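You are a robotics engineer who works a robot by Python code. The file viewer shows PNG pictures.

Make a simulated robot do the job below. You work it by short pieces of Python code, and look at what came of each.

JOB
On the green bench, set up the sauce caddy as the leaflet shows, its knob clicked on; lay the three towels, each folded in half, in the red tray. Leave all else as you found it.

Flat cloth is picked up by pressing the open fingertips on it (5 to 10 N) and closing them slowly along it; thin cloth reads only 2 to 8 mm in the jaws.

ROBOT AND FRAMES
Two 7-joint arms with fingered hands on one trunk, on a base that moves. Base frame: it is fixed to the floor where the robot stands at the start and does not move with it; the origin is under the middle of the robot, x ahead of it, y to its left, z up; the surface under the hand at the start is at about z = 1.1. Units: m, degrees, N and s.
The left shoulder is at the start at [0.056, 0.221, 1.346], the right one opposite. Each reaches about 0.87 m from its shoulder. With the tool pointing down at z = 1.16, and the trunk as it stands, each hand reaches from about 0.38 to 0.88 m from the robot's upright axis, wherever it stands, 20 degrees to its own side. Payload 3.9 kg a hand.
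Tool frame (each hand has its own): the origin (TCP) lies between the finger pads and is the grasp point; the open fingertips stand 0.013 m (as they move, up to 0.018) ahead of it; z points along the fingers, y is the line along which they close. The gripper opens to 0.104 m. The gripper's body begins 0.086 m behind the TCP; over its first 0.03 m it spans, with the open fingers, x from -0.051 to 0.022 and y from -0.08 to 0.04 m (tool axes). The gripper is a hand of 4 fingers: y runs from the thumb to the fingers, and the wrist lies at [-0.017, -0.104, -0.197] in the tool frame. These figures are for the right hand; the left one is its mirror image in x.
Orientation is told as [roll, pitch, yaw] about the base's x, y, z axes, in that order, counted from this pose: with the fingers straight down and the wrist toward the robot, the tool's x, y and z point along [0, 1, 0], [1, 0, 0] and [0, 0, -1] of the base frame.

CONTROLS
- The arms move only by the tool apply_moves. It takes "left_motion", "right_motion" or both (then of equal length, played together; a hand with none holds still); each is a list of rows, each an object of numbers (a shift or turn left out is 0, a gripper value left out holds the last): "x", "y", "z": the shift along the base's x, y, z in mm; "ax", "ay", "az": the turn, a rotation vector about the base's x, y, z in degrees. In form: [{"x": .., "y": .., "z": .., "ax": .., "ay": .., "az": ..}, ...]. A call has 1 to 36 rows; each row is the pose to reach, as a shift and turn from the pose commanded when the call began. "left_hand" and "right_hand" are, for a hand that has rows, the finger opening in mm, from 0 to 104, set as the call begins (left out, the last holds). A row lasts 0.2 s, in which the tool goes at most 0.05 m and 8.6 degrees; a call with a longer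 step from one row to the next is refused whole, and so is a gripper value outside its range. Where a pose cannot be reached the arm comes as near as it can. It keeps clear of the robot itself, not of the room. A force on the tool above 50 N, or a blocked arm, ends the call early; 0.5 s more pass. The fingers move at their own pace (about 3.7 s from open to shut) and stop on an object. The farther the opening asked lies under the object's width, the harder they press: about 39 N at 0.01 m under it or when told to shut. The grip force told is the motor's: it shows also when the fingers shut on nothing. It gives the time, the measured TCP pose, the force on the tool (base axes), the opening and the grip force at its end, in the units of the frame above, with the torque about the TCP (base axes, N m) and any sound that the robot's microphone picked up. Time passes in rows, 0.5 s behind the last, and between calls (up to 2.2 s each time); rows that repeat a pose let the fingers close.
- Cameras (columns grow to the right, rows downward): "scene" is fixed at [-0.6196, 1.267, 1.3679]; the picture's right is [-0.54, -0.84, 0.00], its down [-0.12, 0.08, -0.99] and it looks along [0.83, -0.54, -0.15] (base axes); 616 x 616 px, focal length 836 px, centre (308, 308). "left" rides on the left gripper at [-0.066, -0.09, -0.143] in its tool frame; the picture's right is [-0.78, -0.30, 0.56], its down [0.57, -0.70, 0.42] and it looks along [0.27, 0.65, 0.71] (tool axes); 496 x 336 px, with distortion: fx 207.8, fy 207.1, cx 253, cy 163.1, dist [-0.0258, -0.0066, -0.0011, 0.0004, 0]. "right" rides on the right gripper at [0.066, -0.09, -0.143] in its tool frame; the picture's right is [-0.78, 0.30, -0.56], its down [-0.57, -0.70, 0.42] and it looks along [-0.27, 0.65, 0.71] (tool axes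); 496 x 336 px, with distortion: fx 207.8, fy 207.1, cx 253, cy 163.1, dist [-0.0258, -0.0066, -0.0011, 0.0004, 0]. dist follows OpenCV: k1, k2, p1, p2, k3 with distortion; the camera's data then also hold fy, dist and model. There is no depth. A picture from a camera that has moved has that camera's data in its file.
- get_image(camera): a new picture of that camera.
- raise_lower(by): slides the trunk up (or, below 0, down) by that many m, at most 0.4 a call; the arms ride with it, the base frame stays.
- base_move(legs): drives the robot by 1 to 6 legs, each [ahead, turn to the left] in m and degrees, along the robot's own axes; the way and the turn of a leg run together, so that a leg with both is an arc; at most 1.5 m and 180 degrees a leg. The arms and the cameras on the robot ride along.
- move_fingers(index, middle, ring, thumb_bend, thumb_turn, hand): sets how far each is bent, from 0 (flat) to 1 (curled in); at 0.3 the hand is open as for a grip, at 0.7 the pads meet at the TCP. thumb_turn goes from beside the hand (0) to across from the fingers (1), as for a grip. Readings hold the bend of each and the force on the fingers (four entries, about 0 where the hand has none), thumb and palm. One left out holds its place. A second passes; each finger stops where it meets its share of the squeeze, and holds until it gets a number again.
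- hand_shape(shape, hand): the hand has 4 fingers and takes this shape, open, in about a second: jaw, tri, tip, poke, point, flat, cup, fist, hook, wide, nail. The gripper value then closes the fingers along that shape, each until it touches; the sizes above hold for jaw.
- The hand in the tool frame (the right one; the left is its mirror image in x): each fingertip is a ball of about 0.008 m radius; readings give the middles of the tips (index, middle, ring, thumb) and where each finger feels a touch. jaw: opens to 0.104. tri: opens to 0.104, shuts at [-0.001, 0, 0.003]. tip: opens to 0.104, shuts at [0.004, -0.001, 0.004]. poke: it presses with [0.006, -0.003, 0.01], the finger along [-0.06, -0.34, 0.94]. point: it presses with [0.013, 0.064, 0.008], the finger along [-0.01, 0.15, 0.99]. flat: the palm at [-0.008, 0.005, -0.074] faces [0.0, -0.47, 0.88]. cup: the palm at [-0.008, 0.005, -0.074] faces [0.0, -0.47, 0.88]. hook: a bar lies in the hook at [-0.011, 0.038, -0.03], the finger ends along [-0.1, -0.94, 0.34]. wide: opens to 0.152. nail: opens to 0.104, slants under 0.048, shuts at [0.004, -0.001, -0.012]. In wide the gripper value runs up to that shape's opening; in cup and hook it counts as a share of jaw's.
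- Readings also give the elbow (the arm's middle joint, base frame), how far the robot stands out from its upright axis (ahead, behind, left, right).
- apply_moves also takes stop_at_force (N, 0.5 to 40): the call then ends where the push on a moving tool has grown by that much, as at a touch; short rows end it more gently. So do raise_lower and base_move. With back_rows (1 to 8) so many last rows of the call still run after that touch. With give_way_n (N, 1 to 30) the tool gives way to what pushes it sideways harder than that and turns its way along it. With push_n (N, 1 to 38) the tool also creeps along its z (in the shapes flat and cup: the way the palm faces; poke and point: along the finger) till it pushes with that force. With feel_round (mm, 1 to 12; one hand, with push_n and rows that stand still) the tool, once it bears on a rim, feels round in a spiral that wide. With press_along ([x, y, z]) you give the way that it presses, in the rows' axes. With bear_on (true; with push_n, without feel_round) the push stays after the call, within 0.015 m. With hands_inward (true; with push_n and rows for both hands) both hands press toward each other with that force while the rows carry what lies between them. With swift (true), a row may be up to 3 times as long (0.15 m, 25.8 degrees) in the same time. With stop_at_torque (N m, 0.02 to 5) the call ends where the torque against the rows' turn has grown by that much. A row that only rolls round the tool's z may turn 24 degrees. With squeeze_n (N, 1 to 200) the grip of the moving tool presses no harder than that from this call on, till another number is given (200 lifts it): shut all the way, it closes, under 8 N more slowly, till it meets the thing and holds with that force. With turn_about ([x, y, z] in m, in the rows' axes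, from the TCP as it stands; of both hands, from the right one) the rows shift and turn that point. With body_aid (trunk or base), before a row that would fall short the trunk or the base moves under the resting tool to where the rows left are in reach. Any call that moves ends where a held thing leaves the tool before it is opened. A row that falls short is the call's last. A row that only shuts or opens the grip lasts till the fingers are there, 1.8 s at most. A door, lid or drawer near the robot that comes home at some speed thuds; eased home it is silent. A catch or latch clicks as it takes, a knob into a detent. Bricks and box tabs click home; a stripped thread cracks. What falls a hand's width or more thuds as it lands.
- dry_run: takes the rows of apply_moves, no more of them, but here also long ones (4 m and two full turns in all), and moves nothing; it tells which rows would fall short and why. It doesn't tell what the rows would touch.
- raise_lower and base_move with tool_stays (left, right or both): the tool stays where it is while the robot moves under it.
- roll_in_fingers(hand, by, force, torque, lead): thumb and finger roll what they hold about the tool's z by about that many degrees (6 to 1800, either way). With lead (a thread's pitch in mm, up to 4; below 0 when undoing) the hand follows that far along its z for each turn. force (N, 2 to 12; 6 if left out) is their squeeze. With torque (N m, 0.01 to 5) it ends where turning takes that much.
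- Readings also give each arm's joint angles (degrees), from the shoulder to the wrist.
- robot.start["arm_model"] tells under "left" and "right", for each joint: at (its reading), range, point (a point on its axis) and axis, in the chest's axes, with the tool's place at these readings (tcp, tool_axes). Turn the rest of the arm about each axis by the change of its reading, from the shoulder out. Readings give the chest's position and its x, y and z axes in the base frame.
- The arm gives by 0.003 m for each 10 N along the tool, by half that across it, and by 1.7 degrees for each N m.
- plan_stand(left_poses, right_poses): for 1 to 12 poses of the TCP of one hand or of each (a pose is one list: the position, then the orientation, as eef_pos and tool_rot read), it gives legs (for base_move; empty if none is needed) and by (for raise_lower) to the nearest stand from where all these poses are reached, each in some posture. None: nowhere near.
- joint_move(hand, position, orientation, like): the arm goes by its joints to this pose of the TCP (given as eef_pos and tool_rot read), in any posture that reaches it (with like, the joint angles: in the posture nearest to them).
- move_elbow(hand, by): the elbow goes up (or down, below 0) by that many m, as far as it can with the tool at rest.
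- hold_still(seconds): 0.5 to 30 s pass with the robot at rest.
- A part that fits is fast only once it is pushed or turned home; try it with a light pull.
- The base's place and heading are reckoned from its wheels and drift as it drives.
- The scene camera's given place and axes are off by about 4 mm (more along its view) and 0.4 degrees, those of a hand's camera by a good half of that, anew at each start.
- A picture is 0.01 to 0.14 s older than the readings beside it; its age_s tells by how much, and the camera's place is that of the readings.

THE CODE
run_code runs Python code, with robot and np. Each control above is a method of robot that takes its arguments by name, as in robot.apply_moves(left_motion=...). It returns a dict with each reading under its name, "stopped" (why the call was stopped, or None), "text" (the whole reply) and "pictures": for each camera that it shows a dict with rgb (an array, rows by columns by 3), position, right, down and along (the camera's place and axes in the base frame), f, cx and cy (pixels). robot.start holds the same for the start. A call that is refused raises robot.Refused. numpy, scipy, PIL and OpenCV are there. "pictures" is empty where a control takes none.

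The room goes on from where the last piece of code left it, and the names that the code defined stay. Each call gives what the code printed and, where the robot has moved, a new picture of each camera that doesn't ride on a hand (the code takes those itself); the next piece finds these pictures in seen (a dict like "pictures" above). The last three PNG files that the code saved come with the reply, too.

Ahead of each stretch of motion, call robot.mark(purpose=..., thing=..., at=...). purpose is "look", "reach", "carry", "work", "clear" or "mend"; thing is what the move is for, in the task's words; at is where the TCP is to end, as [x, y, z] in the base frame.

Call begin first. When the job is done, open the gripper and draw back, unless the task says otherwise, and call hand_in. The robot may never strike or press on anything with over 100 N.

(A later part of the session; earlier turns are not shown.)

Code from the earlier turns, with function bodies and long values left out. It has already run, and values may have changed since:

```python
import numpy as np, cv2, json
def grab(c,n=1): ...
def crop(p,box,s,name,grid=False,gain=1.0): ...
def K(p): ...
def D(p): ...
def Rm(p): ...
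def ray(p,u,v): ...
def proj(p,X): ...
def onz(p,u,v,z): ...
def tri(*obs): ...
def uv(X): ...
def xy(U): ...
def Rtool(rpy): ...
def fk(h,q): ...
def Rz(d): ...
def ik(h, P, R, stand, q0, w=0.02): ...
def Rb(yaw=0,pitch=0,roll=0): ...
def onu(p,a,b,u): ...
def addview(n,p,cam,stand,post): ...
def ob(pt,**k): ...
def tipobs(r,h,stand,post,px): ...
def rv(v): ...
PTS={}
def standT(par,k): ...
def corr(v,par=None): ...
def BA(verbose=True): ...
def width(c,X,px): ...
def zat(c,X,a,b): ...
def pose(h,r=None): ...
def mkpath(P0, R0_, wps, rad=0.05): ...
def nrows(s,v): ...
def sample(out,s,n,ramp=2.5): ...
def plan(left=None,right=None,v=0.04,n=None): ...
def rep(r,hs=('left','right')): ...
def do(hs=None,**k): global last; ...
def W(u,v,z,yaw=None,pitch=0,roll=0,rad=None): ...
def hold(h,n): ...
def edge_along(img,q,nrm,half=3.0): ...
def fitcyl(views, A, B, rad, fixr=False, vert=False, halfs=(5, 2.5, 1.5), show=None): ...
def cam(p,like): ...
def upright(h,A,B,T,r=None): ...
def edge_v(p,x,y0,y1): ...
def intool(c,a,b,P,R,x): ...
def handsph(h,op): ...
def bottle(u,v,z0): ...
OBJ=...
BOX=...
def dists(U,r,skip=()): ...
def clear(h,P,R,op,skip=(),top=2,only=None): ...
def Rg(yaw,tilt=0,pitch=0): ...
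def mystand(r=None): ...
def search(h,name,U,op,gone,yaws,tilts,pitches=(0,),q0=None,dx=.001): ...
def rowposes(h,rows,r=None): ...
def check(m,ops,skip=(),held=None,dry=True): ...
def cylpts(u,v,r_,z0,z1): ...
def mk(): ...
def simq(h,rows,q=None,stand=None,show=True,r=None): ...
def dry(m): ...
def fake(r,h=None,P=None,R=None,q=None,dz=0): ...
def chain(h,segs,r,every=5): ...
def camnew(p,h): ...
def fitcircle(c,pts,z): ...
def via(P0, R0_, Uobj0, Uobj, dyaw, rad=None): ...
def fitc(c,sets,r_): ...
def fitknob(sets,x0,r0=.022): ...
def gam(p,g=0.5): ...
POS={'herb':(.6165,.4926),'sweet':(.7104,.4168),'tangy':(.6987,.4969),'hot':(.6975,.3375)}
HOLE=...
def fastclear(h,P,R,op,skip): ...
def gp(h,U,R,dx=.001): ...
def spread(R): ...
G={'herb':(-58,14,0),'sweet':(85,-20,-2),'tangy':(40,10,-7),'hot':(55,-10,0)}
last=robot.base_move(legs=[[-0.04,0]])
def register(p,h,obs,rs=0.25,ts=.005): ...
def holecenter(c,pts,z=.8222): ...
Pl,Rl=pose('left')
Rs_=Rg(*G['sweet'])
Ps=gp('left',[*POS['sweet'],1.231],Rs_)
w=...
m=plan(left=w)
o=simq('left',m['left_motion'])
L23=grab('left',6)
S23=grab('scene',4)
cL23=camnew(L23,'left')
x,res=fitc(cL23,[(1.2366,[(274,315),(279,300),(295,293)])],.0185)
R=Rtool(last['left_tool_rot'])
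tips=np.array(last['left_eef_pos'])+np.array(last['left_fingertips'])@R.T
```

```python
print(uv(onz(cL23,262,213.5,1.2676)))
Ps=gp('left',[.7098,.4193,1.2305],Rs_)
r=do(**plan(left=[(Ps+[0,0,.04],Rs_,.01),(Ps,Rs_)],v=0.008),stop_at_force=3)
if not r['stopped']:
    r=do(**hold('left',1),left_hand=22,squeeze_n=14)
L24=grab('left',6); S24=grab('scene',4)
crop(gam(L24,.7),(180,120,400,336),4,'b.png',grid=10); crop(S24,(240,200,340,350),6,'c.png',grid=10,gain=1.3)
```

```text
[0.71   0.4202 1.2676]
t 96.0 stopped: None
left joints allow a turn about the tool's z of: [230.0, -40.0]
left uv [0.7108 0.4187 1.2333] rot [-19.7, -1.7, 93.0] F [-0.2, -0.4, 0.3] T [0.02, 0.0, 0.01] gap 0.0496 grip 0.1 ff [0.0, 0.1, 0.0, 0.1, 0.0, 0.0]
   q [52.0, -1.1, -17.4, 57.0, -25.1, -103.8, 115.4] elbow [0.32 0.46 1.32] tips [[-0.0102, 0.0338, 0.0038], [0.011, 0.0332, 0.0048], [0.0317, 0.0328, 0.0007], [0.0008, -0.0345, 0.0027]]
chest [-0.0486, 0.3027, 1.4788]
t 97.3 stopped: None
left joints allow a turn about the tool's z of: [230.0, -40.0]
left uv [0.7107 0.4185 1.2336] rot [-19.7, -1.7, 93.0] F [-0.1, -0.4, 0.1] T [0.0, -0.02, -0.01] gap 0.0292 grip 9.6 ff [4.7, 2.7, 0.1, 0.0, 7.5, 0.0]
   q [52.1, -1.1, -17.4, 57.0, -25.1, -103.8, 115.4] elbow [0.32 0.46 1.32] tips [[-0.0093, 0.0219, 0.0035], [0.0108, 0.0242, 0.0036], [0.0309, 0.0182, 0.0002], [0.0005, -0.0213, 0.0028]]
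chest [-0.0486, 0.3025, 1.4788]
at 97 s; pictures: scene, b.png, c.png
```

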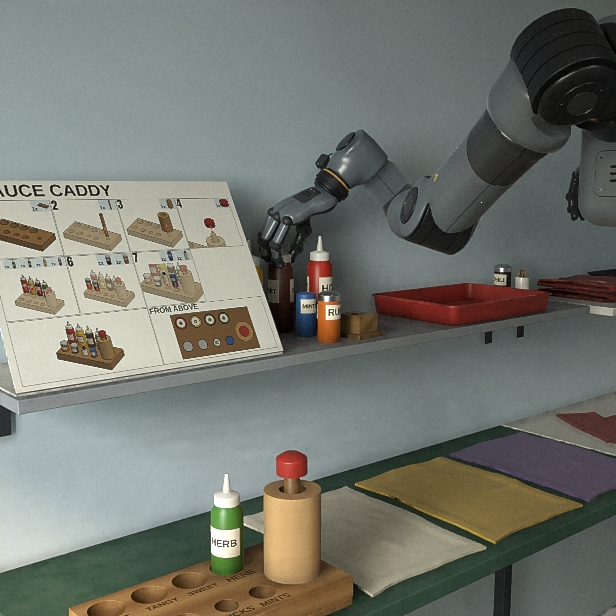

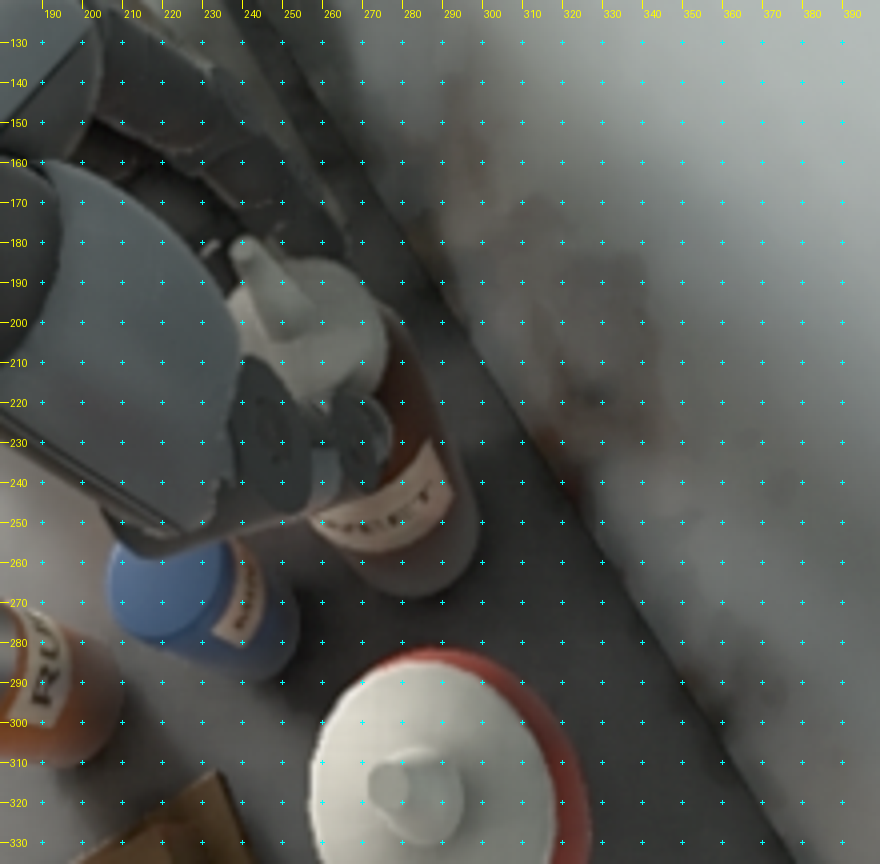

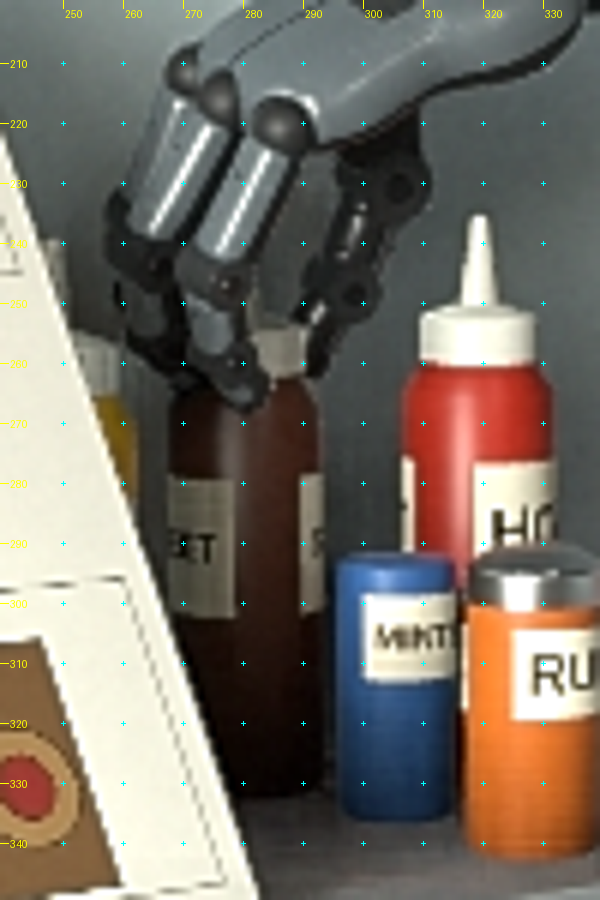

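```python
Pl,Rl=pose('left'); U0=[.7098,.4193,1.10]; H=HOLE['sweet']; dy=-88
w=[via(Pl,Rl,U0,[.708,.4193,1.21],0,.025),via(Pl,Rl,U0,[.63,.455,1.213],-25,.05),via(Pl,Rl,U0,[.50,.52,1.17],-55,.06),via(Pl,Rl,U0,[.45,.70,1.06],-78,.08),via(Pl,Rl,U0,[.435,.79,.93],dy,.06),via(Pl,Rl,U0,[.445,.785,.845],dy,.03),via(Pl,Rl,U0,[*H,.834],dy)]
m=plan(left=w,v=.035); check(m,dict(left=30),skip=('sweet',),held=('left',cylpts(*U0[:2],.023,1.10,1.22))); o=simq('left',m['left_motion']); print(max(a[0][3] for a in o),min(a[0][5] for a in o))
```

```text
left 28 rows; clearance [(0, 16.9, 'tangy', 'middle'), (1, 19.6, 'wall', 'cam'), (2, 20.2, 'wall', 'cam'), (3, 24.0, 'wall', 'cam'), (27, 24.3, 'shelf', 'palm')]
  held [(0, np.float64(7.0), 'shelf'), (1, np.float64(22.1), 'mints'), (2, np.float64(21.6), 'mints'), (4, np.float64(23.2), 'tangy'), (5, np.float64(21.1), 'tangy'), (6, np.float64(25.0), 'tangy'), (8, np.float64(23.5), 'rub'), (25, np.float64(20.0), 'board'), (26, np.float64(14.7), 'board'), (27, np.float64(13.0), 'board')]
hand-hand min 0.358
every row is in reach
   0 [  53.   -1.  -17.   57.  -25. -104.  115.] 0.0 [0.32 0.46 1.32]
   4 [  54.   -1.  -12.   72.  -29. -113.   98.] 0.0 [0.33 0.46 1.33]
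   8 [  34.    6.  -14.  109.  -21. -112.   73.] 0.0 [0.26 0.52 1.25]
   12 [   8.   18.   -6.  138.    3. -103.   55.] 0.0 [0.15 0.61 1.21]
   16 [ -4.   9.  23. 136.  27. -93.  16.] 0.0 [0.08 0.58 1.19]
   20 [ -5.  11.  39. 115.  45. -89. -14.] 0.0 [0.08 0.6  1.2 ]
   24 [ -2.  16.  40.  88.  51. -77. -35.] 0.0 [0.09 0.62 1.21]
   27 [  3.  17.  35.  79.  50. -69. -35.] 0.0 [0.12 0.62 1.21]
140.42763979710264 -112.7447255835918
at 97 s; pictures: scene
```

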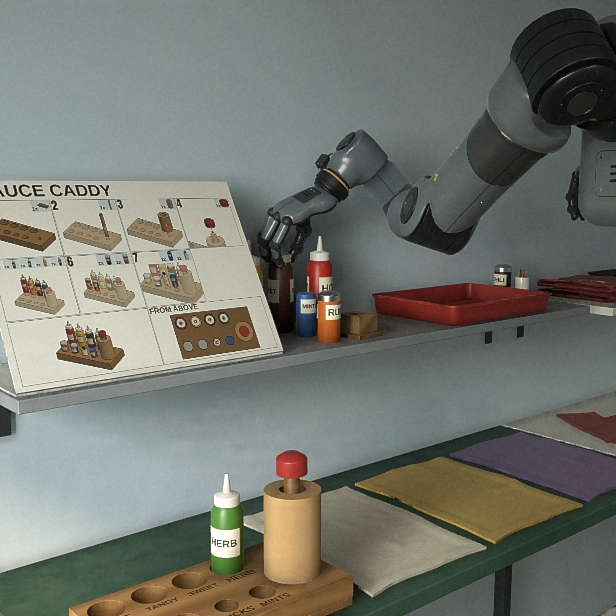

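```python
robot.mark(purpose='carry',thing='SWEET bottle',at=via(Pl,Rl,U0,[*H,.792],dy)[0].round(3).tolist())
r=do(**m)
L25=grab('left',6); S25=grab('scene',6)
crop(L25,(200,130,440,336),5,'b.png',grid=10,gain=1.1); crop(S25,(120,420,260,610),6,'c.png',grid=10,gain=1.3)
```

```text
t 103.4 stopped: None
left joints allow a turn about the tool's z of: [50.0, -160.0]
left uv [0.4835 0.7633 0.9677] rot [-20.0, -1.7, 5.3] F [-0.3, 0.0, -1.8] T [0.02, -0.01, 0.02] gap 0.0265 grip 14.5 ff [8.0, 4.4, 0.0, 0.0, 12.1, 0.1]
   q [-2.7, 24.2, 25.1, 79.5, 59.1, -62.5, -29.8] elbow [0.09 0.65 1.22] tips [[-0.0089, 0.021, 0.0046], [0.0106, 0.0239, 0.0047], [0.031, 0.0161, 0.0012], [0.0005, -0.0213, 0.0028]]
chest [-0.0488, 0.3033, 1.4787]
at 103 s; pictures: scene, b.png, c.png
```

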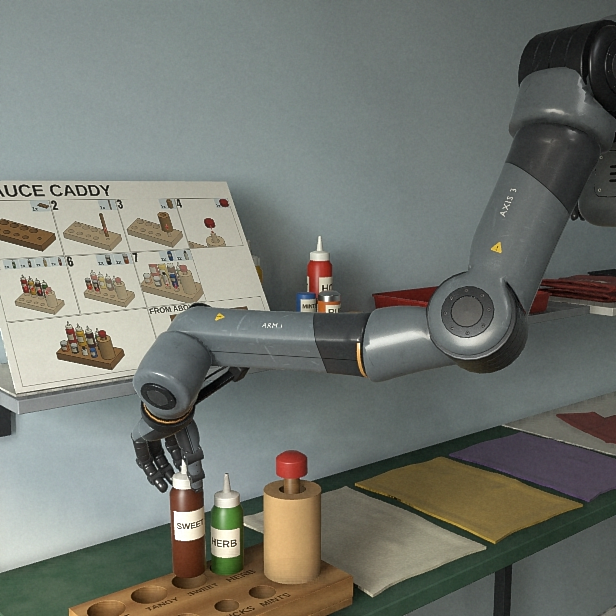

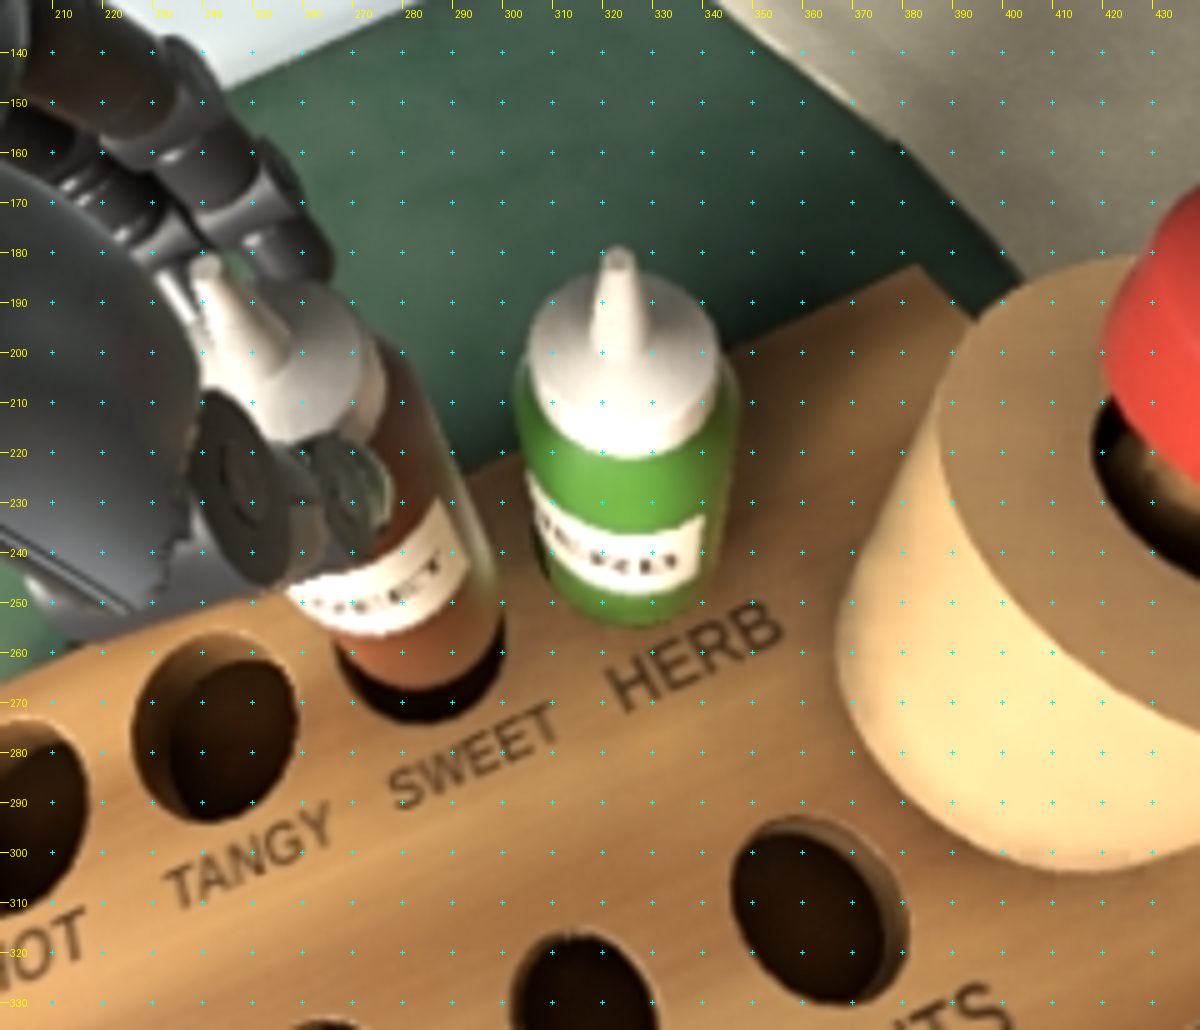

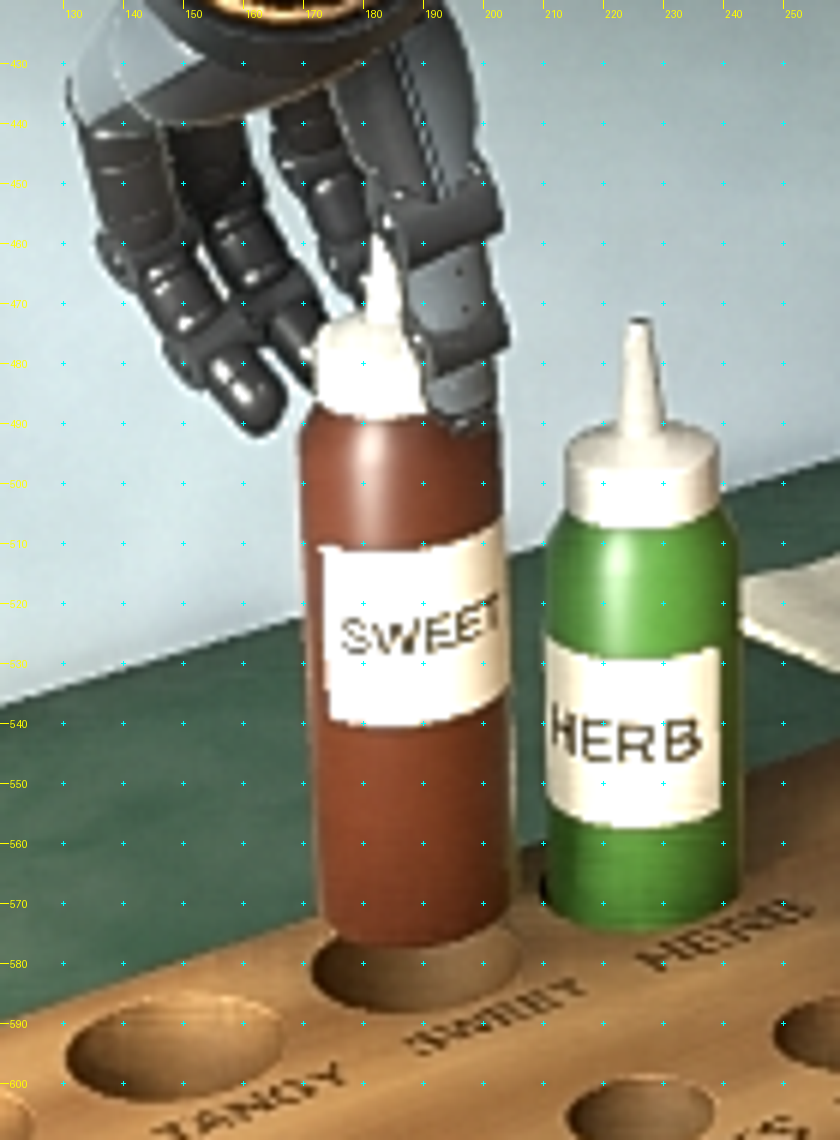

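```python
c0=camnew(L25,'left'); obs={'bFR':(383,182)}
for k,pts in {'hTANGY':[(225.7,277),(244,256),(259.2,273),(241.5,294.2),(231,263.5),(254,286.5)],'hMINTS':[(345.5,308),(359,292.7),(381.3,314),(367,330.7),(352,323),(374,299)]}.items():
    obs[k],r_=holecenter(c0,pts); print(k,round(r_*2,4))
x,_=fitc(c0,[(.8222,[(266.5,260),(272,269.5),(284,274.5),(295,269.5),(300.5,257)])],.0243); obs['hSWEET']=tuple(proj(c0,[*x,.8222]))
c25,off=register(L25,'left',obs); cS25=cam(S25,'S')
A,B,rad=fitcyl([(cS25,(.845,.935),(1,-1)),(c25,(.84,.875),(1,-1)),(c25,(.875,.935),(1,))],xy([*H,.95]),xy([*H,.834]),.023,fixr=True,halfs=(3,2,1.5),show='a.png'); print('hole',uv(PTS['hSWEET']))
```

```text
hTANGY 0.0474
hMINTS 0.0361
true minus told (uv, mm) [ 1.5 -0.3 -0.8] rot [0.05 0.02 0.06] res [-0.1  0.1 -0.3 -0.2  0.1 -0.2  0.4  0.5]
n [48, 48, 24] medres px 0.14 top [0.4898 0.7626 0.95  ] bottom [0.4883 0.7604 0.834 ] dia 0.046 tilt uv deg [0.74 1.13]
hole [0.4842 0.7635 0.8221]
at 103 s; pictures: a.png
```

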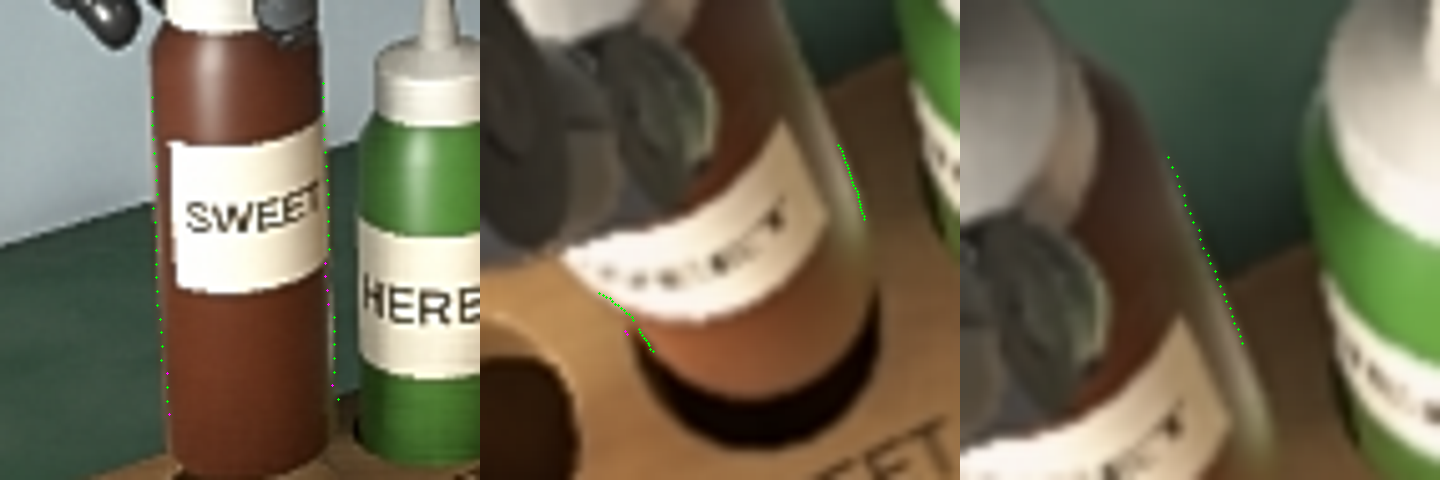

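```python
Pn,Rn=upright('left',A,B,PTS['hSWEET'])
m=plan(left=[(Pn+[0,0,.829],Rn,0.002),(Pn+[0,0,.786],Rn)],v=0.005)
r=do(**m,stop_at_force=4); print('foot z',r['left_eef_pos'][2]-Pn[2])
S26=grab('scene',4); crop(S26,(120,440,260,610),5,'c.png',grid=10,gain=1.2)
```

```text
t 106.3 stopped: stopped in row 12 (left hand): the force on the tool changed by as much as was asked; the commanded pose now lies on the row's line, as far along as the tool got
left joints allow a turn about the tool's z of: [40.0, -150.0]
stopped in row 12 (left hand): the force on the tool changed by as much as was asked; the commanded pose now lies on the row's line, as far along as the tool got
left uv [0.4784 0.7639 0.9266] rot [-18.8, -2.6, 5.2] F [0.0, -0.7, -0.5] T [0.06, 0.02, 0.04] gap 0.0256 grip 13.3 ff [7.6, 5.7, 0.0, 0.0, 12.7, 0.0]
   q [-1.4, 23.2, 24.5, 72.2, 60.8, -57.5, -36.9] elbow [0.1  0.65 1.22] tips [[-0.0089, 0.021, 0.0046], [0.0106, 0.0239, 0.0047], [0.031, 0.0161, 0.0012], [-0.0001, -0.022, 0.0026]]
chest [-0.0485, 0.3035, 1.4789]
foot z 0.7929412176284343
at 106 s; pictures: scene, c.png
```

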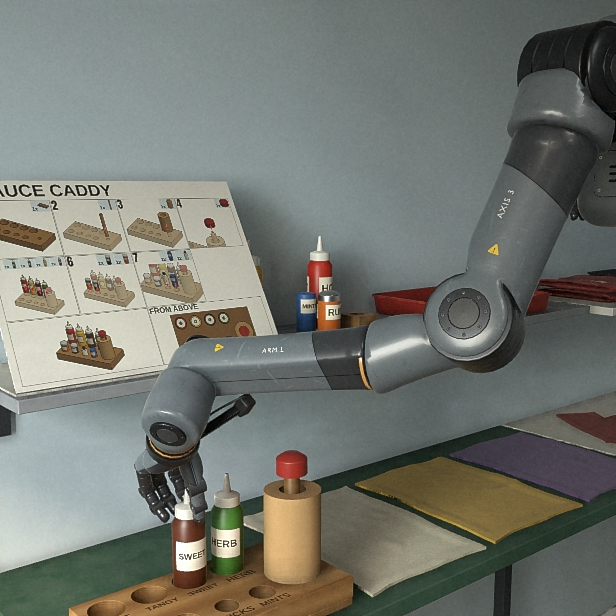

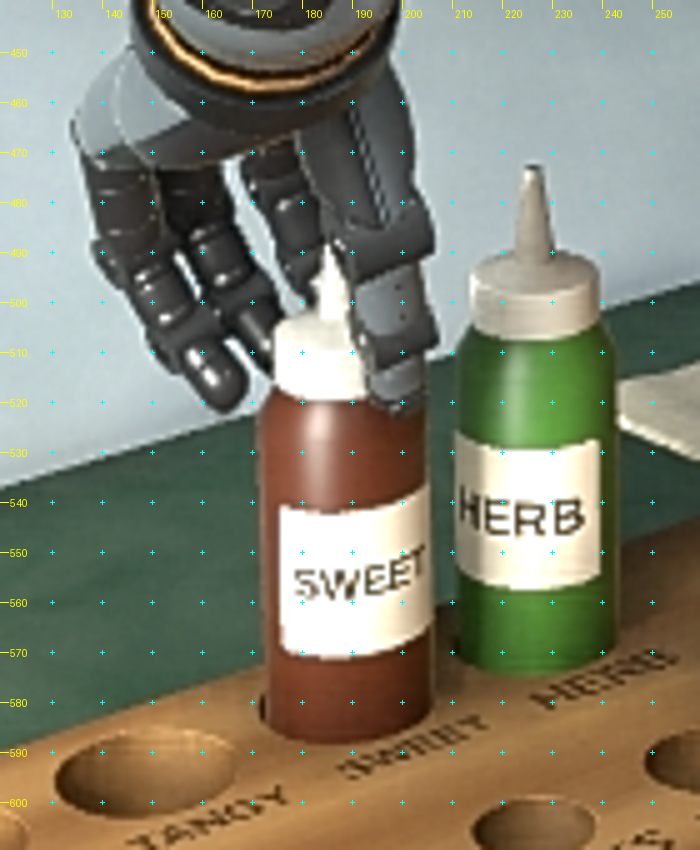

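```python
robot.mark(purpose='clear',thing='SWEET bottle',at=xy([.45,.81,.98]).round(3).tolist())
r=do(**hold('left',1),left_hand=47)
OBJ['sweet']=bottle(*HOLE['sweet'],.792); BOX['wall']=([.760,-2,0],[1,2,3])
o=[]
for yaw in range(15,61,5):
    for tilt in (5,10,15):
        for pitch in (-4,-7,-10):
            R=Rg(yaw,tilt,pitch); P=gp('left',[*POS['tangy'],1.231],R)
            cs=[fastclear('left',P+xy(d),R,47,('tangy',)) for d in ([0,0,0],[0,0,.015],[-.006,-.014,.035],[-.010,-.022,.053])]
            o.append((min(cs),yaw,tilt,pitch,round(spread(R),1),[c[0] for c in cs]))
o.sort(reverse=True)
for a in o[:10]: print(a)
for a in [a for a in o if a[3]>=-7][:5]: print(a)
```

```text
t 107.8 stopped: None
left joints allow a turn about the tool's z of: [40.0, -150.0]
left uv [0.4769 0.7639 0.9264] rot [-18.8, -2.6, 5.2] F [0.0, -0.3, -0.1] T [0.02, 0.0, 0.02] gap 0.0456 grip 0.0 ff [0.1, 0.0, 0.0, 0.0, 0.0, 0.1]
   q [-1.5, 23.2, 24.6, 72.2, 60.9, -57.5, -37.0] elbow [0.1  0.65 1.22] tips [[-0.0102, 0.0318, 0.0038], [0.0111, 0.032, 0.004], [0.0316, 0.0317, 0.0013], [-0.0001, -0.0324, 0.0028]]
chest [-0.049, 0.3027, 1.4789]
((9.4, 'wall', 'index'), 25, 15, -10, np.float64(9.6), [9.4, 9.4, 15.4, 19.4])
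((9.2, 'wall', 'middle'), 15, 10, -10, np.float64(8.8), [9.2, 9.2, 15.2, 19.2])
((9.1, 'leaflet24', 'ring'), 20, 10, -10, np.float64(8.8), [10.4, 9.1, 16.4, 20.2])
((9.0, 'wall', 'index'), 40, 15, -10, np.float64(9.6), [9.0, 9.0, 12.0, 12.4])
((9.0, 'leaflet23', 'ring'), 45, 15, -10, np.float64(9.6), [9.4, 9.1, 9.0, 10.7])
((8.9, 'wall', 'middle'), 20, 15, -10, np.float64(9.6), [8.9, 8.9, 14.9, 18.9])
((8.9, 'wall', 'index'), 30, 15, -10, np.float64(9.6), [8.9, 8.9, 14.9, 17.9])
((8.8, 'wall', 'index'), 35, 15, -10, np.float64(9.6), [8.8, 8.8, 14.8, 14.9])
((8.6, 'leaflet24', 'ring'), 25, 10, -10, np.float64(8.8), [11.0, 8.6, 14.5, 16.7])
((8.2, 'wall', 'middle'), 20, 10, -7, np.float64(6.5), [8.2, 8.2, 14.2, 18.2])
((8.2, 'wall', 'middle'), 20, 10, -7, np.float64(6.5), [8.2, 8.2, 14.2, 18.2])
((8.1, 'wall', 'index'), 45, 15, -7, np.float64(7.3), [8.1, 8.1, 9.4, 9.0])
((7.7, 'leaflet24', 'ring'), 25, 10, -7, np.float64(6.5), [8.9, 7.7, 14.9, 17.1])
((7.4, 'wall', 'index'), 40, 15, -7, np.float64(7.3), [7.4, 7.4, 12.4, 11.2])
((7.4, 'wall', 'index'), 25, 15, -7, np.float64(7.3), [7.4, 7.4, 13.4, 17.4])
at 108 s; pictures: scene
```

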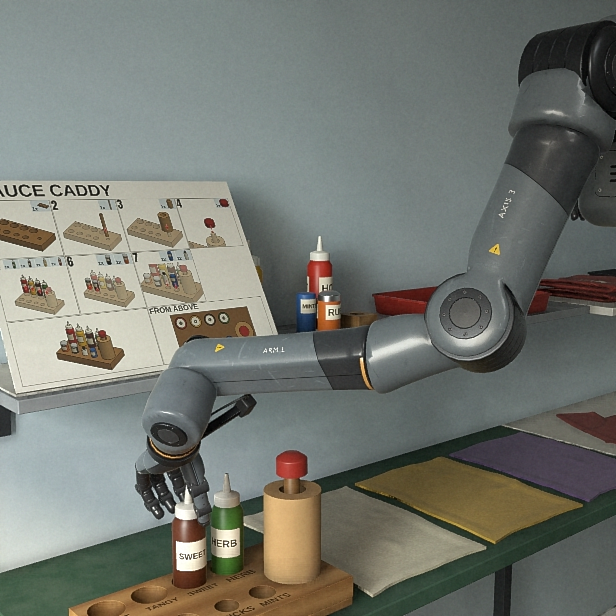

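```python
Pl,Rl=pose('left'); Rt=Rg(22,11,-7); Pt=gp('left',[*POS['tangy'],1.231],Rt)
w=[(Pl+[0,0,.035],Rl,.02),(Pl+xy([.0,.04,.04]),Rl,.02),(xy([.42,.80,1.03]),Rg(0,-12),.05),(xy([.445,.66,1.17]),Rg(5,0),.08),(xy([.52,.47,1.29]),Rg(15,8,-4),.08),(Pt+xy([-.045,-.05,.075]),Rt,.04),(Pt+xy([-.010,-.022,.055]),Rt)]
m=plan(left=w); check(m,dict(left=47)); o=simq('left',m['left_motion']); print(max(a[0][3] for a in o),min(a[0][5] for a in o))
```

```text
left 21 rows; clearance [(0, -0.8, 'sweet', 'middle'), (1, 11.0, 'sweet', 'index'), (2, 22.5, 'sweet', 'index'), (19, 19.3, 'tangy', 'middle'), (20, 17.5, 'tangy', 'middle')]
hand-hand min 0.379
every row is in reach
   0 [ -2.  23.  25.  74.  60. -58. -36.] 0.0 [0.1  0.65 1.22]
   4 [-14.  22.  29. 102.  50. -69. -21.] 0.0 [0.03 0.65 1.22]
   8 [-13.  12.  16. 130.  19. -84.   0.] 0.0 [0.04 0.59 1.2 ]
   12 [   4.   11.   -8.  133.   -9. -101.   20.] 0.0 [0.13 0.57 1.2 ]
   16 [  32.   12.  -21.  109.  -14. -110.   38.] 0.0 [0.26 0.55 1.25]
   20 [ 44.  14. -20.  85. -11. -97.  42.] 0.0 [0.31 0.54 1.3 ]
134.95213759216261 -111.1022417793215
at 108 s; pictures: scene
```

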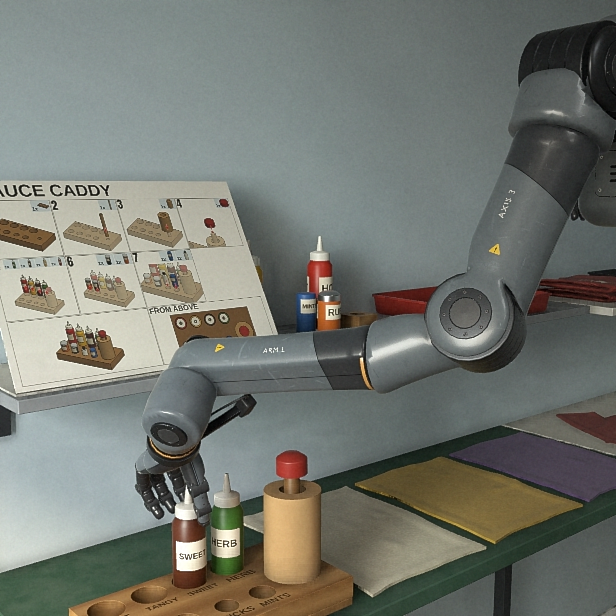

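```python
w[0]=(Pl+xy([.002,0,.035]),Rl,.02); m=plan(left=w)
robot.mark(purpose='reach',thing='TANGY bottle',at=Pt.round(3).tolist())
r=do(**m)
L27=grab('left',6); S27=grab('scene',4)
crop(gam(L27,.7),(100,90,440,336),4,'b.png',grid=10); crop(S27,(200,150,340,350),5,'c.png',grid=10,gain=1.3)
```

```text
t 112.4 stopped: None
left joints allow a turn about the tool's z of: [130.0, -80.0]
left uv [0.6889 0.4727 1.289 ] rot [11.2, -6.3, 28.0] F [-0.3, -0.1, 0.4] T [-0.02, -0.02, -0.01] gap 0.0456 grip 0.0 ff [0.0, 0.0, 0.1, 0.0, 0.0, 0.0]
   q [44.2, 14.4, -19.8, 84.6, -9.9, -97.9, 41.8] elbow [0.31 0.54 1.3 ] tips [[-0.0102, 0.0318, 0.0038], [0.0111, 0.032, 0.004], [0.0316, 0.0317, 0.0013], [-0.0001, -0.0324, 0.0028]]
chest [-0.0491, 0.3027, 1.4788]
at 112 s; pictures: scene, b.png, c.png
```

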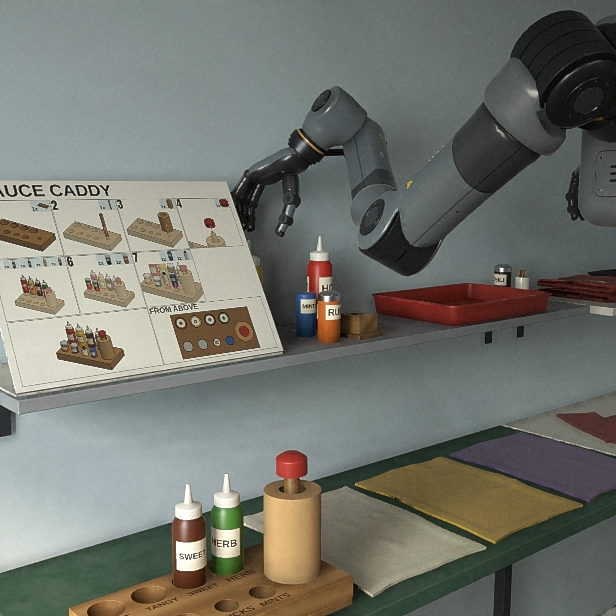

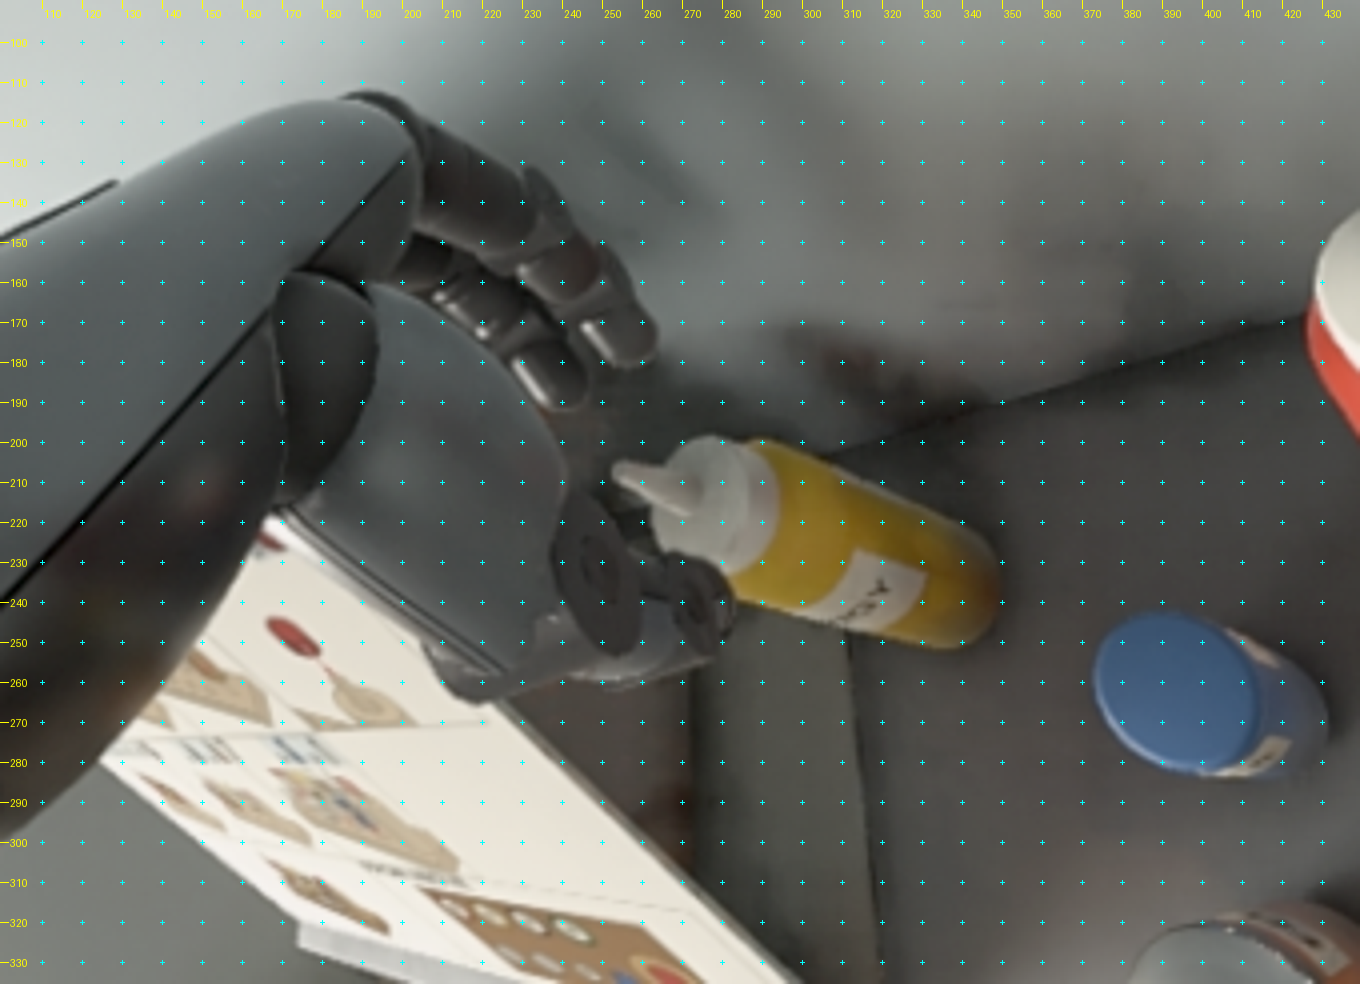

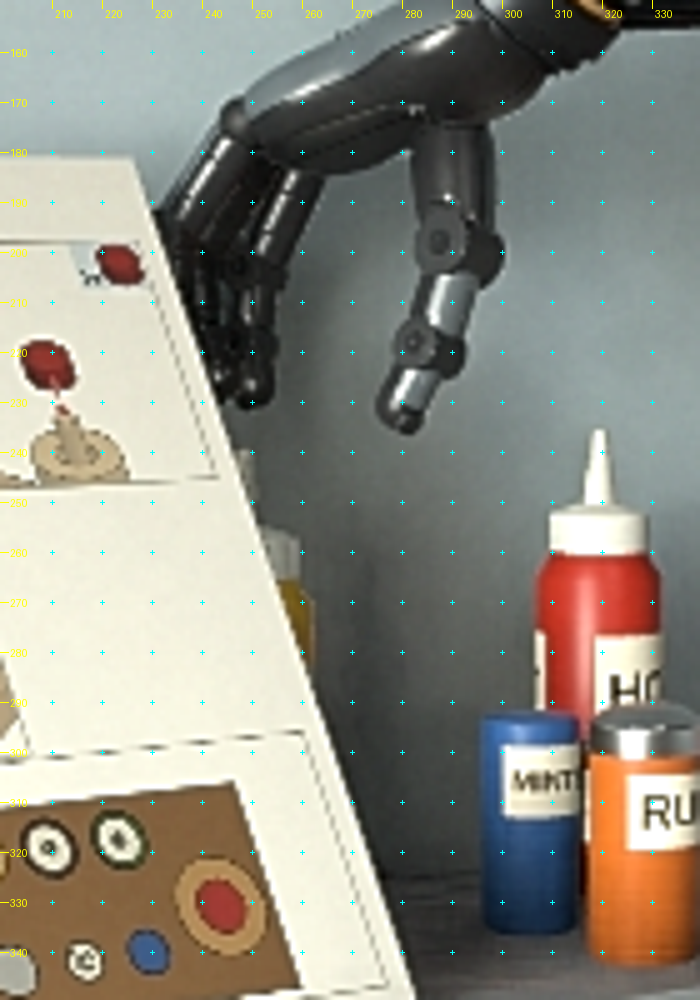

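```python
cL27=camnew(L27,'left')
print('tip',uv(onz(cL27,254.3,208,1.2675)),'mints',uv(fitcircle(cL27,[(373,257),(388,242.5),(408,251),(414,267),(401,282.5),(381,275)],1.1738)[0]))
x,res=fitc(cL27,[(1.2366,[(262,217),(266,204),(277,198.3)]),(1.2235,[(294,217),(291,206),(289,229)])],.0185); print('cap',uv([*x,0]),res)
x2,res=fitc(cL27,[(1.102,[(349.5,237),(345,226),(345,247.5),(337,251.3)])],.0225); print('foot',uv([*x2,0]),res)
print('wall',[uv(onz(cL27,a,b,1.1)) for a,b in [(312,202),(370,184.5),(423,169.5)]])
```

```text
tip [0.6988 0.4981 1.2675] mints [0.6504 0.4129 1.1738]
cap [0.6999 0.5    0.    ] [-0.9  0.2  0.  -0.2 -0.6 -0.2]
foot [0.6995 0.4996 0.    ] [ 0.5 -0.6  0.  -0.4]
wall [array([0.7616, 0.5301, 1.1   ]), array([0.7615, 0.4323, 1.1   ]), array([0.7598, 0.3669, 1.1   ])]
at 112 s; pictures: none, as the robot has not moved
```

```python
Pt=gp('left',[.699,.4988,1.2305],Rt)
r=do(**plan(left=[(Pt+xy([-.006,-.014,.036]),Rt,.01),(Pt+[0,0,.016],Rt,.008),(Pt,Rt)],v=0.008),stop_at_force=2.5)
if not r['stopped']:
    r=do(**hold('left',1),left_hand=22,squeeze_n=14)
L28=grab('left',6); S28=grab('scene',4)
crop(gam(L28,.7),(140,120,400,336),4,'b.png',grid=10); crop(S28,(210,170,330,350),5,'c.png',grid=10,gain=1.3)
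```

```text
t 115.5 stopped: None
left joints allow a turn about the tool's z of: [120.0, -80.0]
left uv [0.6999 0.4977 1.2324] rot [11.0, -7.0, 28.0] F [-0.4, -0.6, -0.2] T [0.07, -0.05, 0.03] gap 0.0456 grip 0.2 ff [0.0, 0.0, 0.0, 0.0, 0.0, 0.0]
   q [39.0, 15.7, -20.1, 81.6, -10.8, -89.2, 43.6] elbow [0.29 0.55 1.28] tips [[-0.0102, 0.0318, 0.0038], [0.0111, 0.032, 0.004], [0.0316, 0.0317, 0.0013], [-0.0001, -0.0324, 0.0028]]
chest [-0.0488, 0.3026, 1.4788]
t 116.6 stopped: None
left joints allow a turn about the tool's z of: [120.0, -80.0]
left uv [0.6999 0.4976 1.2323] rot [11.0, -7.0, 28.0] F [-0.6, -0.6, 0.1] T [0.04, -0.05, 0.02] gap 0.0304 grip 14.0 ff [6.6, 4.0, 0.1, 0.0, 10.4, 0.0]
   q [39.0, 15.7, -20.0, 81.6, -10.8, -89.2, 43.5] elbow [0.29 0.55 1.28] tips [[-0.0084, 0.0231, 0.0037], [0.0115, 0.0237, 0.0044], [0.0314, 0.0203, 0.0008], [0.0003, -0.0209, 0.002]]
chest [-0.0487, 0.3027, 1.4788]
at 117 s; pictures: scene, b.png, c.png
```

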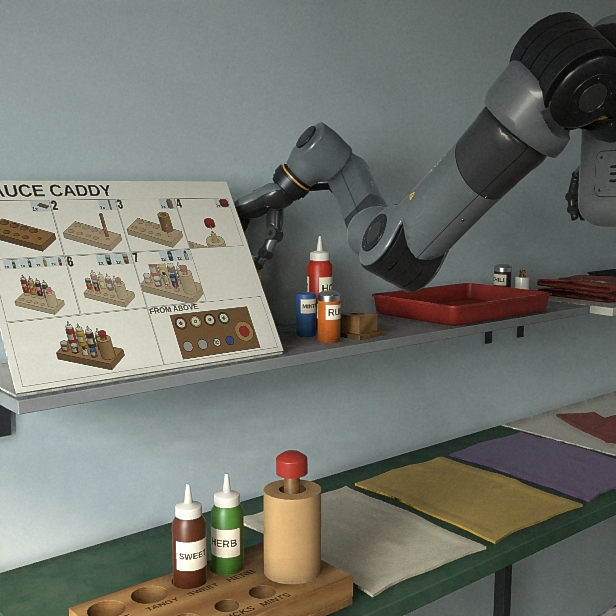

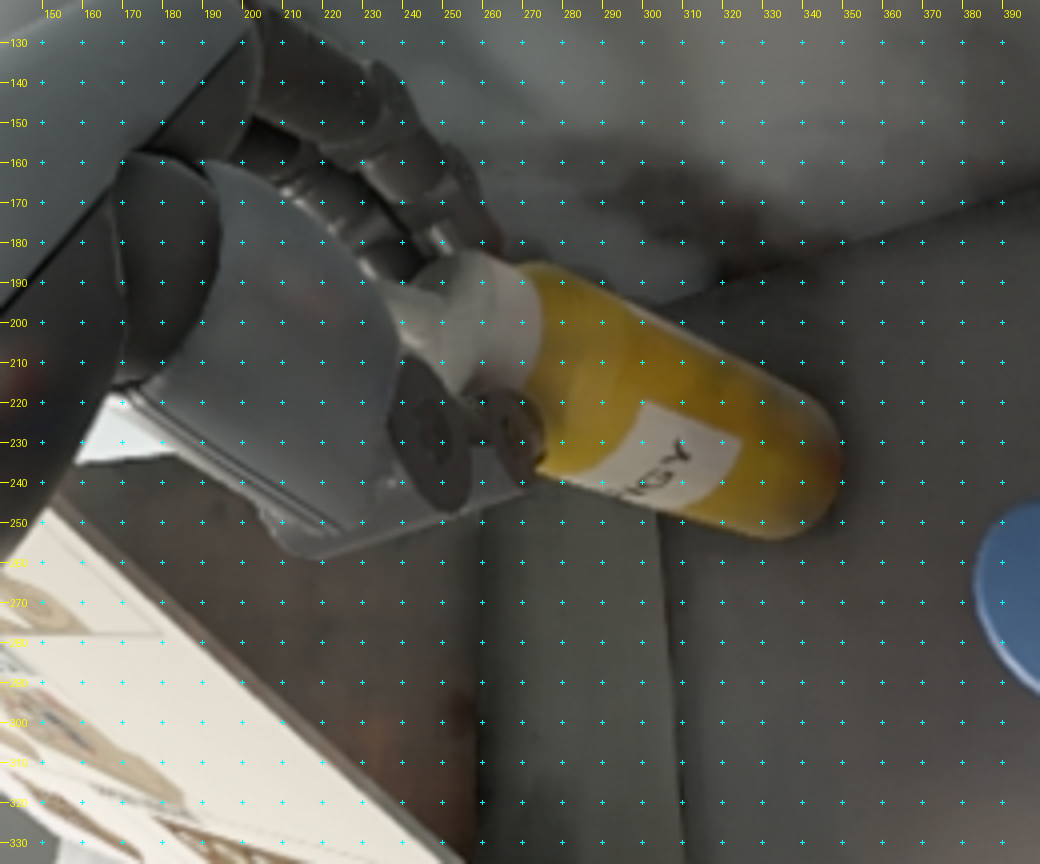

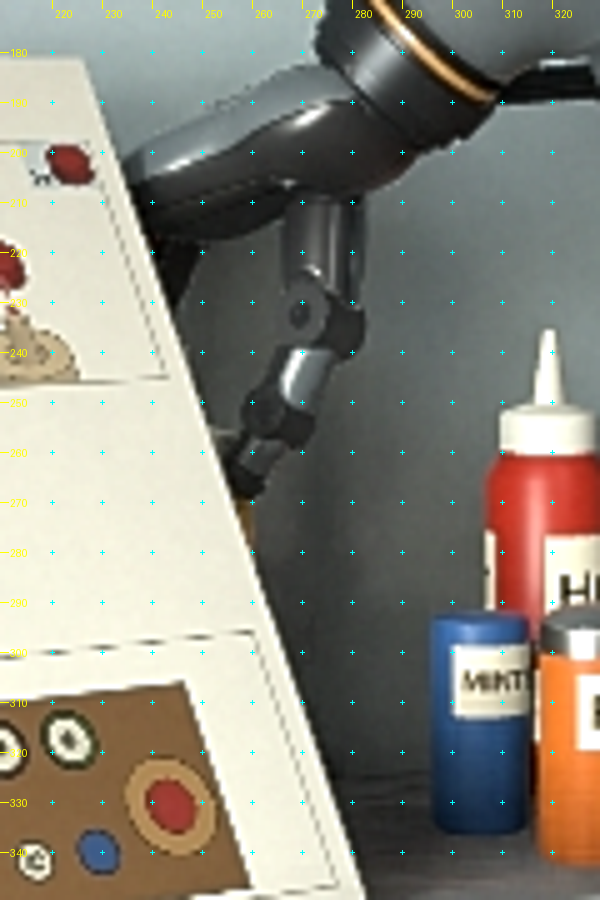

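```python
Pl,Rl=pose('left'); U0=[.700,.4995,1.10]; H=HOLE['tangy']; dy=-30
w=[via(Pl,Rl,U0,[.700,.496,1.113],0,.006),via(Pl,Rl,U0,[.700,.466,1.14],0,.02),via(Pl,Rl,U0,[.695,.455,1.21],0,.03),via(Pl,Rl,U0,[.60,.455,1.215],-8,.05),via(Pl,Rl,U0,[.50,.53,1.17],-20,.06),via(Pl,Rl,U0,[.465,.74,1.08],-30,.08),via(Pl,Rl,U0,[.435,.85,.93],dy,.06),via(Pl,Rl,U0,[.445,.845,.845],dy,.03),via(Pl,Rl,U0,[*H,.834],dy)]
m=plan(left=w,v=.035); check(m,dict(left=30),skip=('tangy',),held=('left',cylpts(*U0[:2],.023,1.10,1.22))); o=simq('left',m['left_motion']); print(max(a[0][3] for a in o),min(a[0][5] for a in o))
```

```text
left 27 rows; clearance [(0, 12.1, 'leaflet24', 'palm'), (1, 12.8, 'wall', 'middle'), (2, 13.7, 'wall', 'middle'), (3, 16.4, 'wall', 'middle')]
  held [(0, np.float64(6.8), 'shelf'), (1, np.float64(23.1), 'shelf'), (24, np.float64(20.2), 'board'), (25, np.float64(14.7), 'board'), (26, np.float64(13.0), 'board')]
hand-hand min 0.384
every row is in reach
   0 [ 40.  16. -20.  82. -11. -90.  43.] 0.0 [0.29 0.55 1.28]
   4 [  48.    8.  -14.   87.  -17. -103.   34.] 0.0 [0.32 0.51 1.31]
   8 [  24.    1.  -11.  122.  -22. -107.   11.] 0.0 [0.22 0.5  1.23]
   12 [  5.   2.   6. 137.  -5. -98.  -9.] 0.0 [0.13 0.53 1.19]
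   16 [  1.   3.  31. 130.  17. -89. -31.] 0.0 [0.11 0.55 1.19]
   20 [  0.   3.  45. 113.  28. -78. -50.] 0.0 [0.1  0.56 1.19]
   24 [  6.   2.  51.  89.  30. -62. -66.] 0.0 [0.13 0.55 1.19]
   26 [  8.   2.  49.  85.  28. -59. -64.] 0.0 [0.14 0.55 1.2 ]
137.1656113482404 -107.28100684818834
at 117 s; pictures: scene
```

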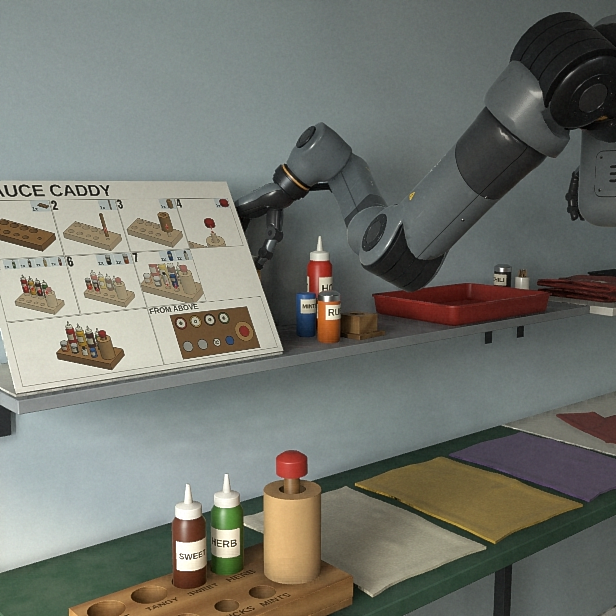

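```python
robot.mark(purpose='carry',thing='TANGY bottle',at=via(Pl,Rl,U0,[*H,.792],dy)[0].round(3).tolist())
r=do(**m)
L29=grab('left',6); S29=grab('scene',6)
crop(L29,(200,130,480,336),5,'b.png',grid=10,gain=1.1); crop(S29,(80,430,220,616),6,'c.png',grid=10,gain=1.3)
```

```text
t 122.5 stopped: None
left joints allow a turn about the tool's z of: [170.0, -50.0]
left uv [0.4835 0.824  0.9664] rot [11.1, -7.2, -1.8] F [-0.4, 0.2, -2.2] T [-0.05, -0.05, -0.01] gap 0.0294 grip 14.1 ff [6.8, 3.7, 0.0, 0.0, 10.3, 0.0]
   q [-8.2, 20.1, 22.5, 86.9, 39.7, -44.9, -41.4] elbow [0.06 0.64 1.21] tips [[-0.0084, 0.0231, 0.0037], [0.0115, 0.0237, 0.0044], [0.0311, 0.0186, 0.0013], [-0.0013, -0.0211, 0.0028]]
chest [-0.0492, 0.303, 1.4786]
at 122 s; pictures: scene, b.png, c.png
```

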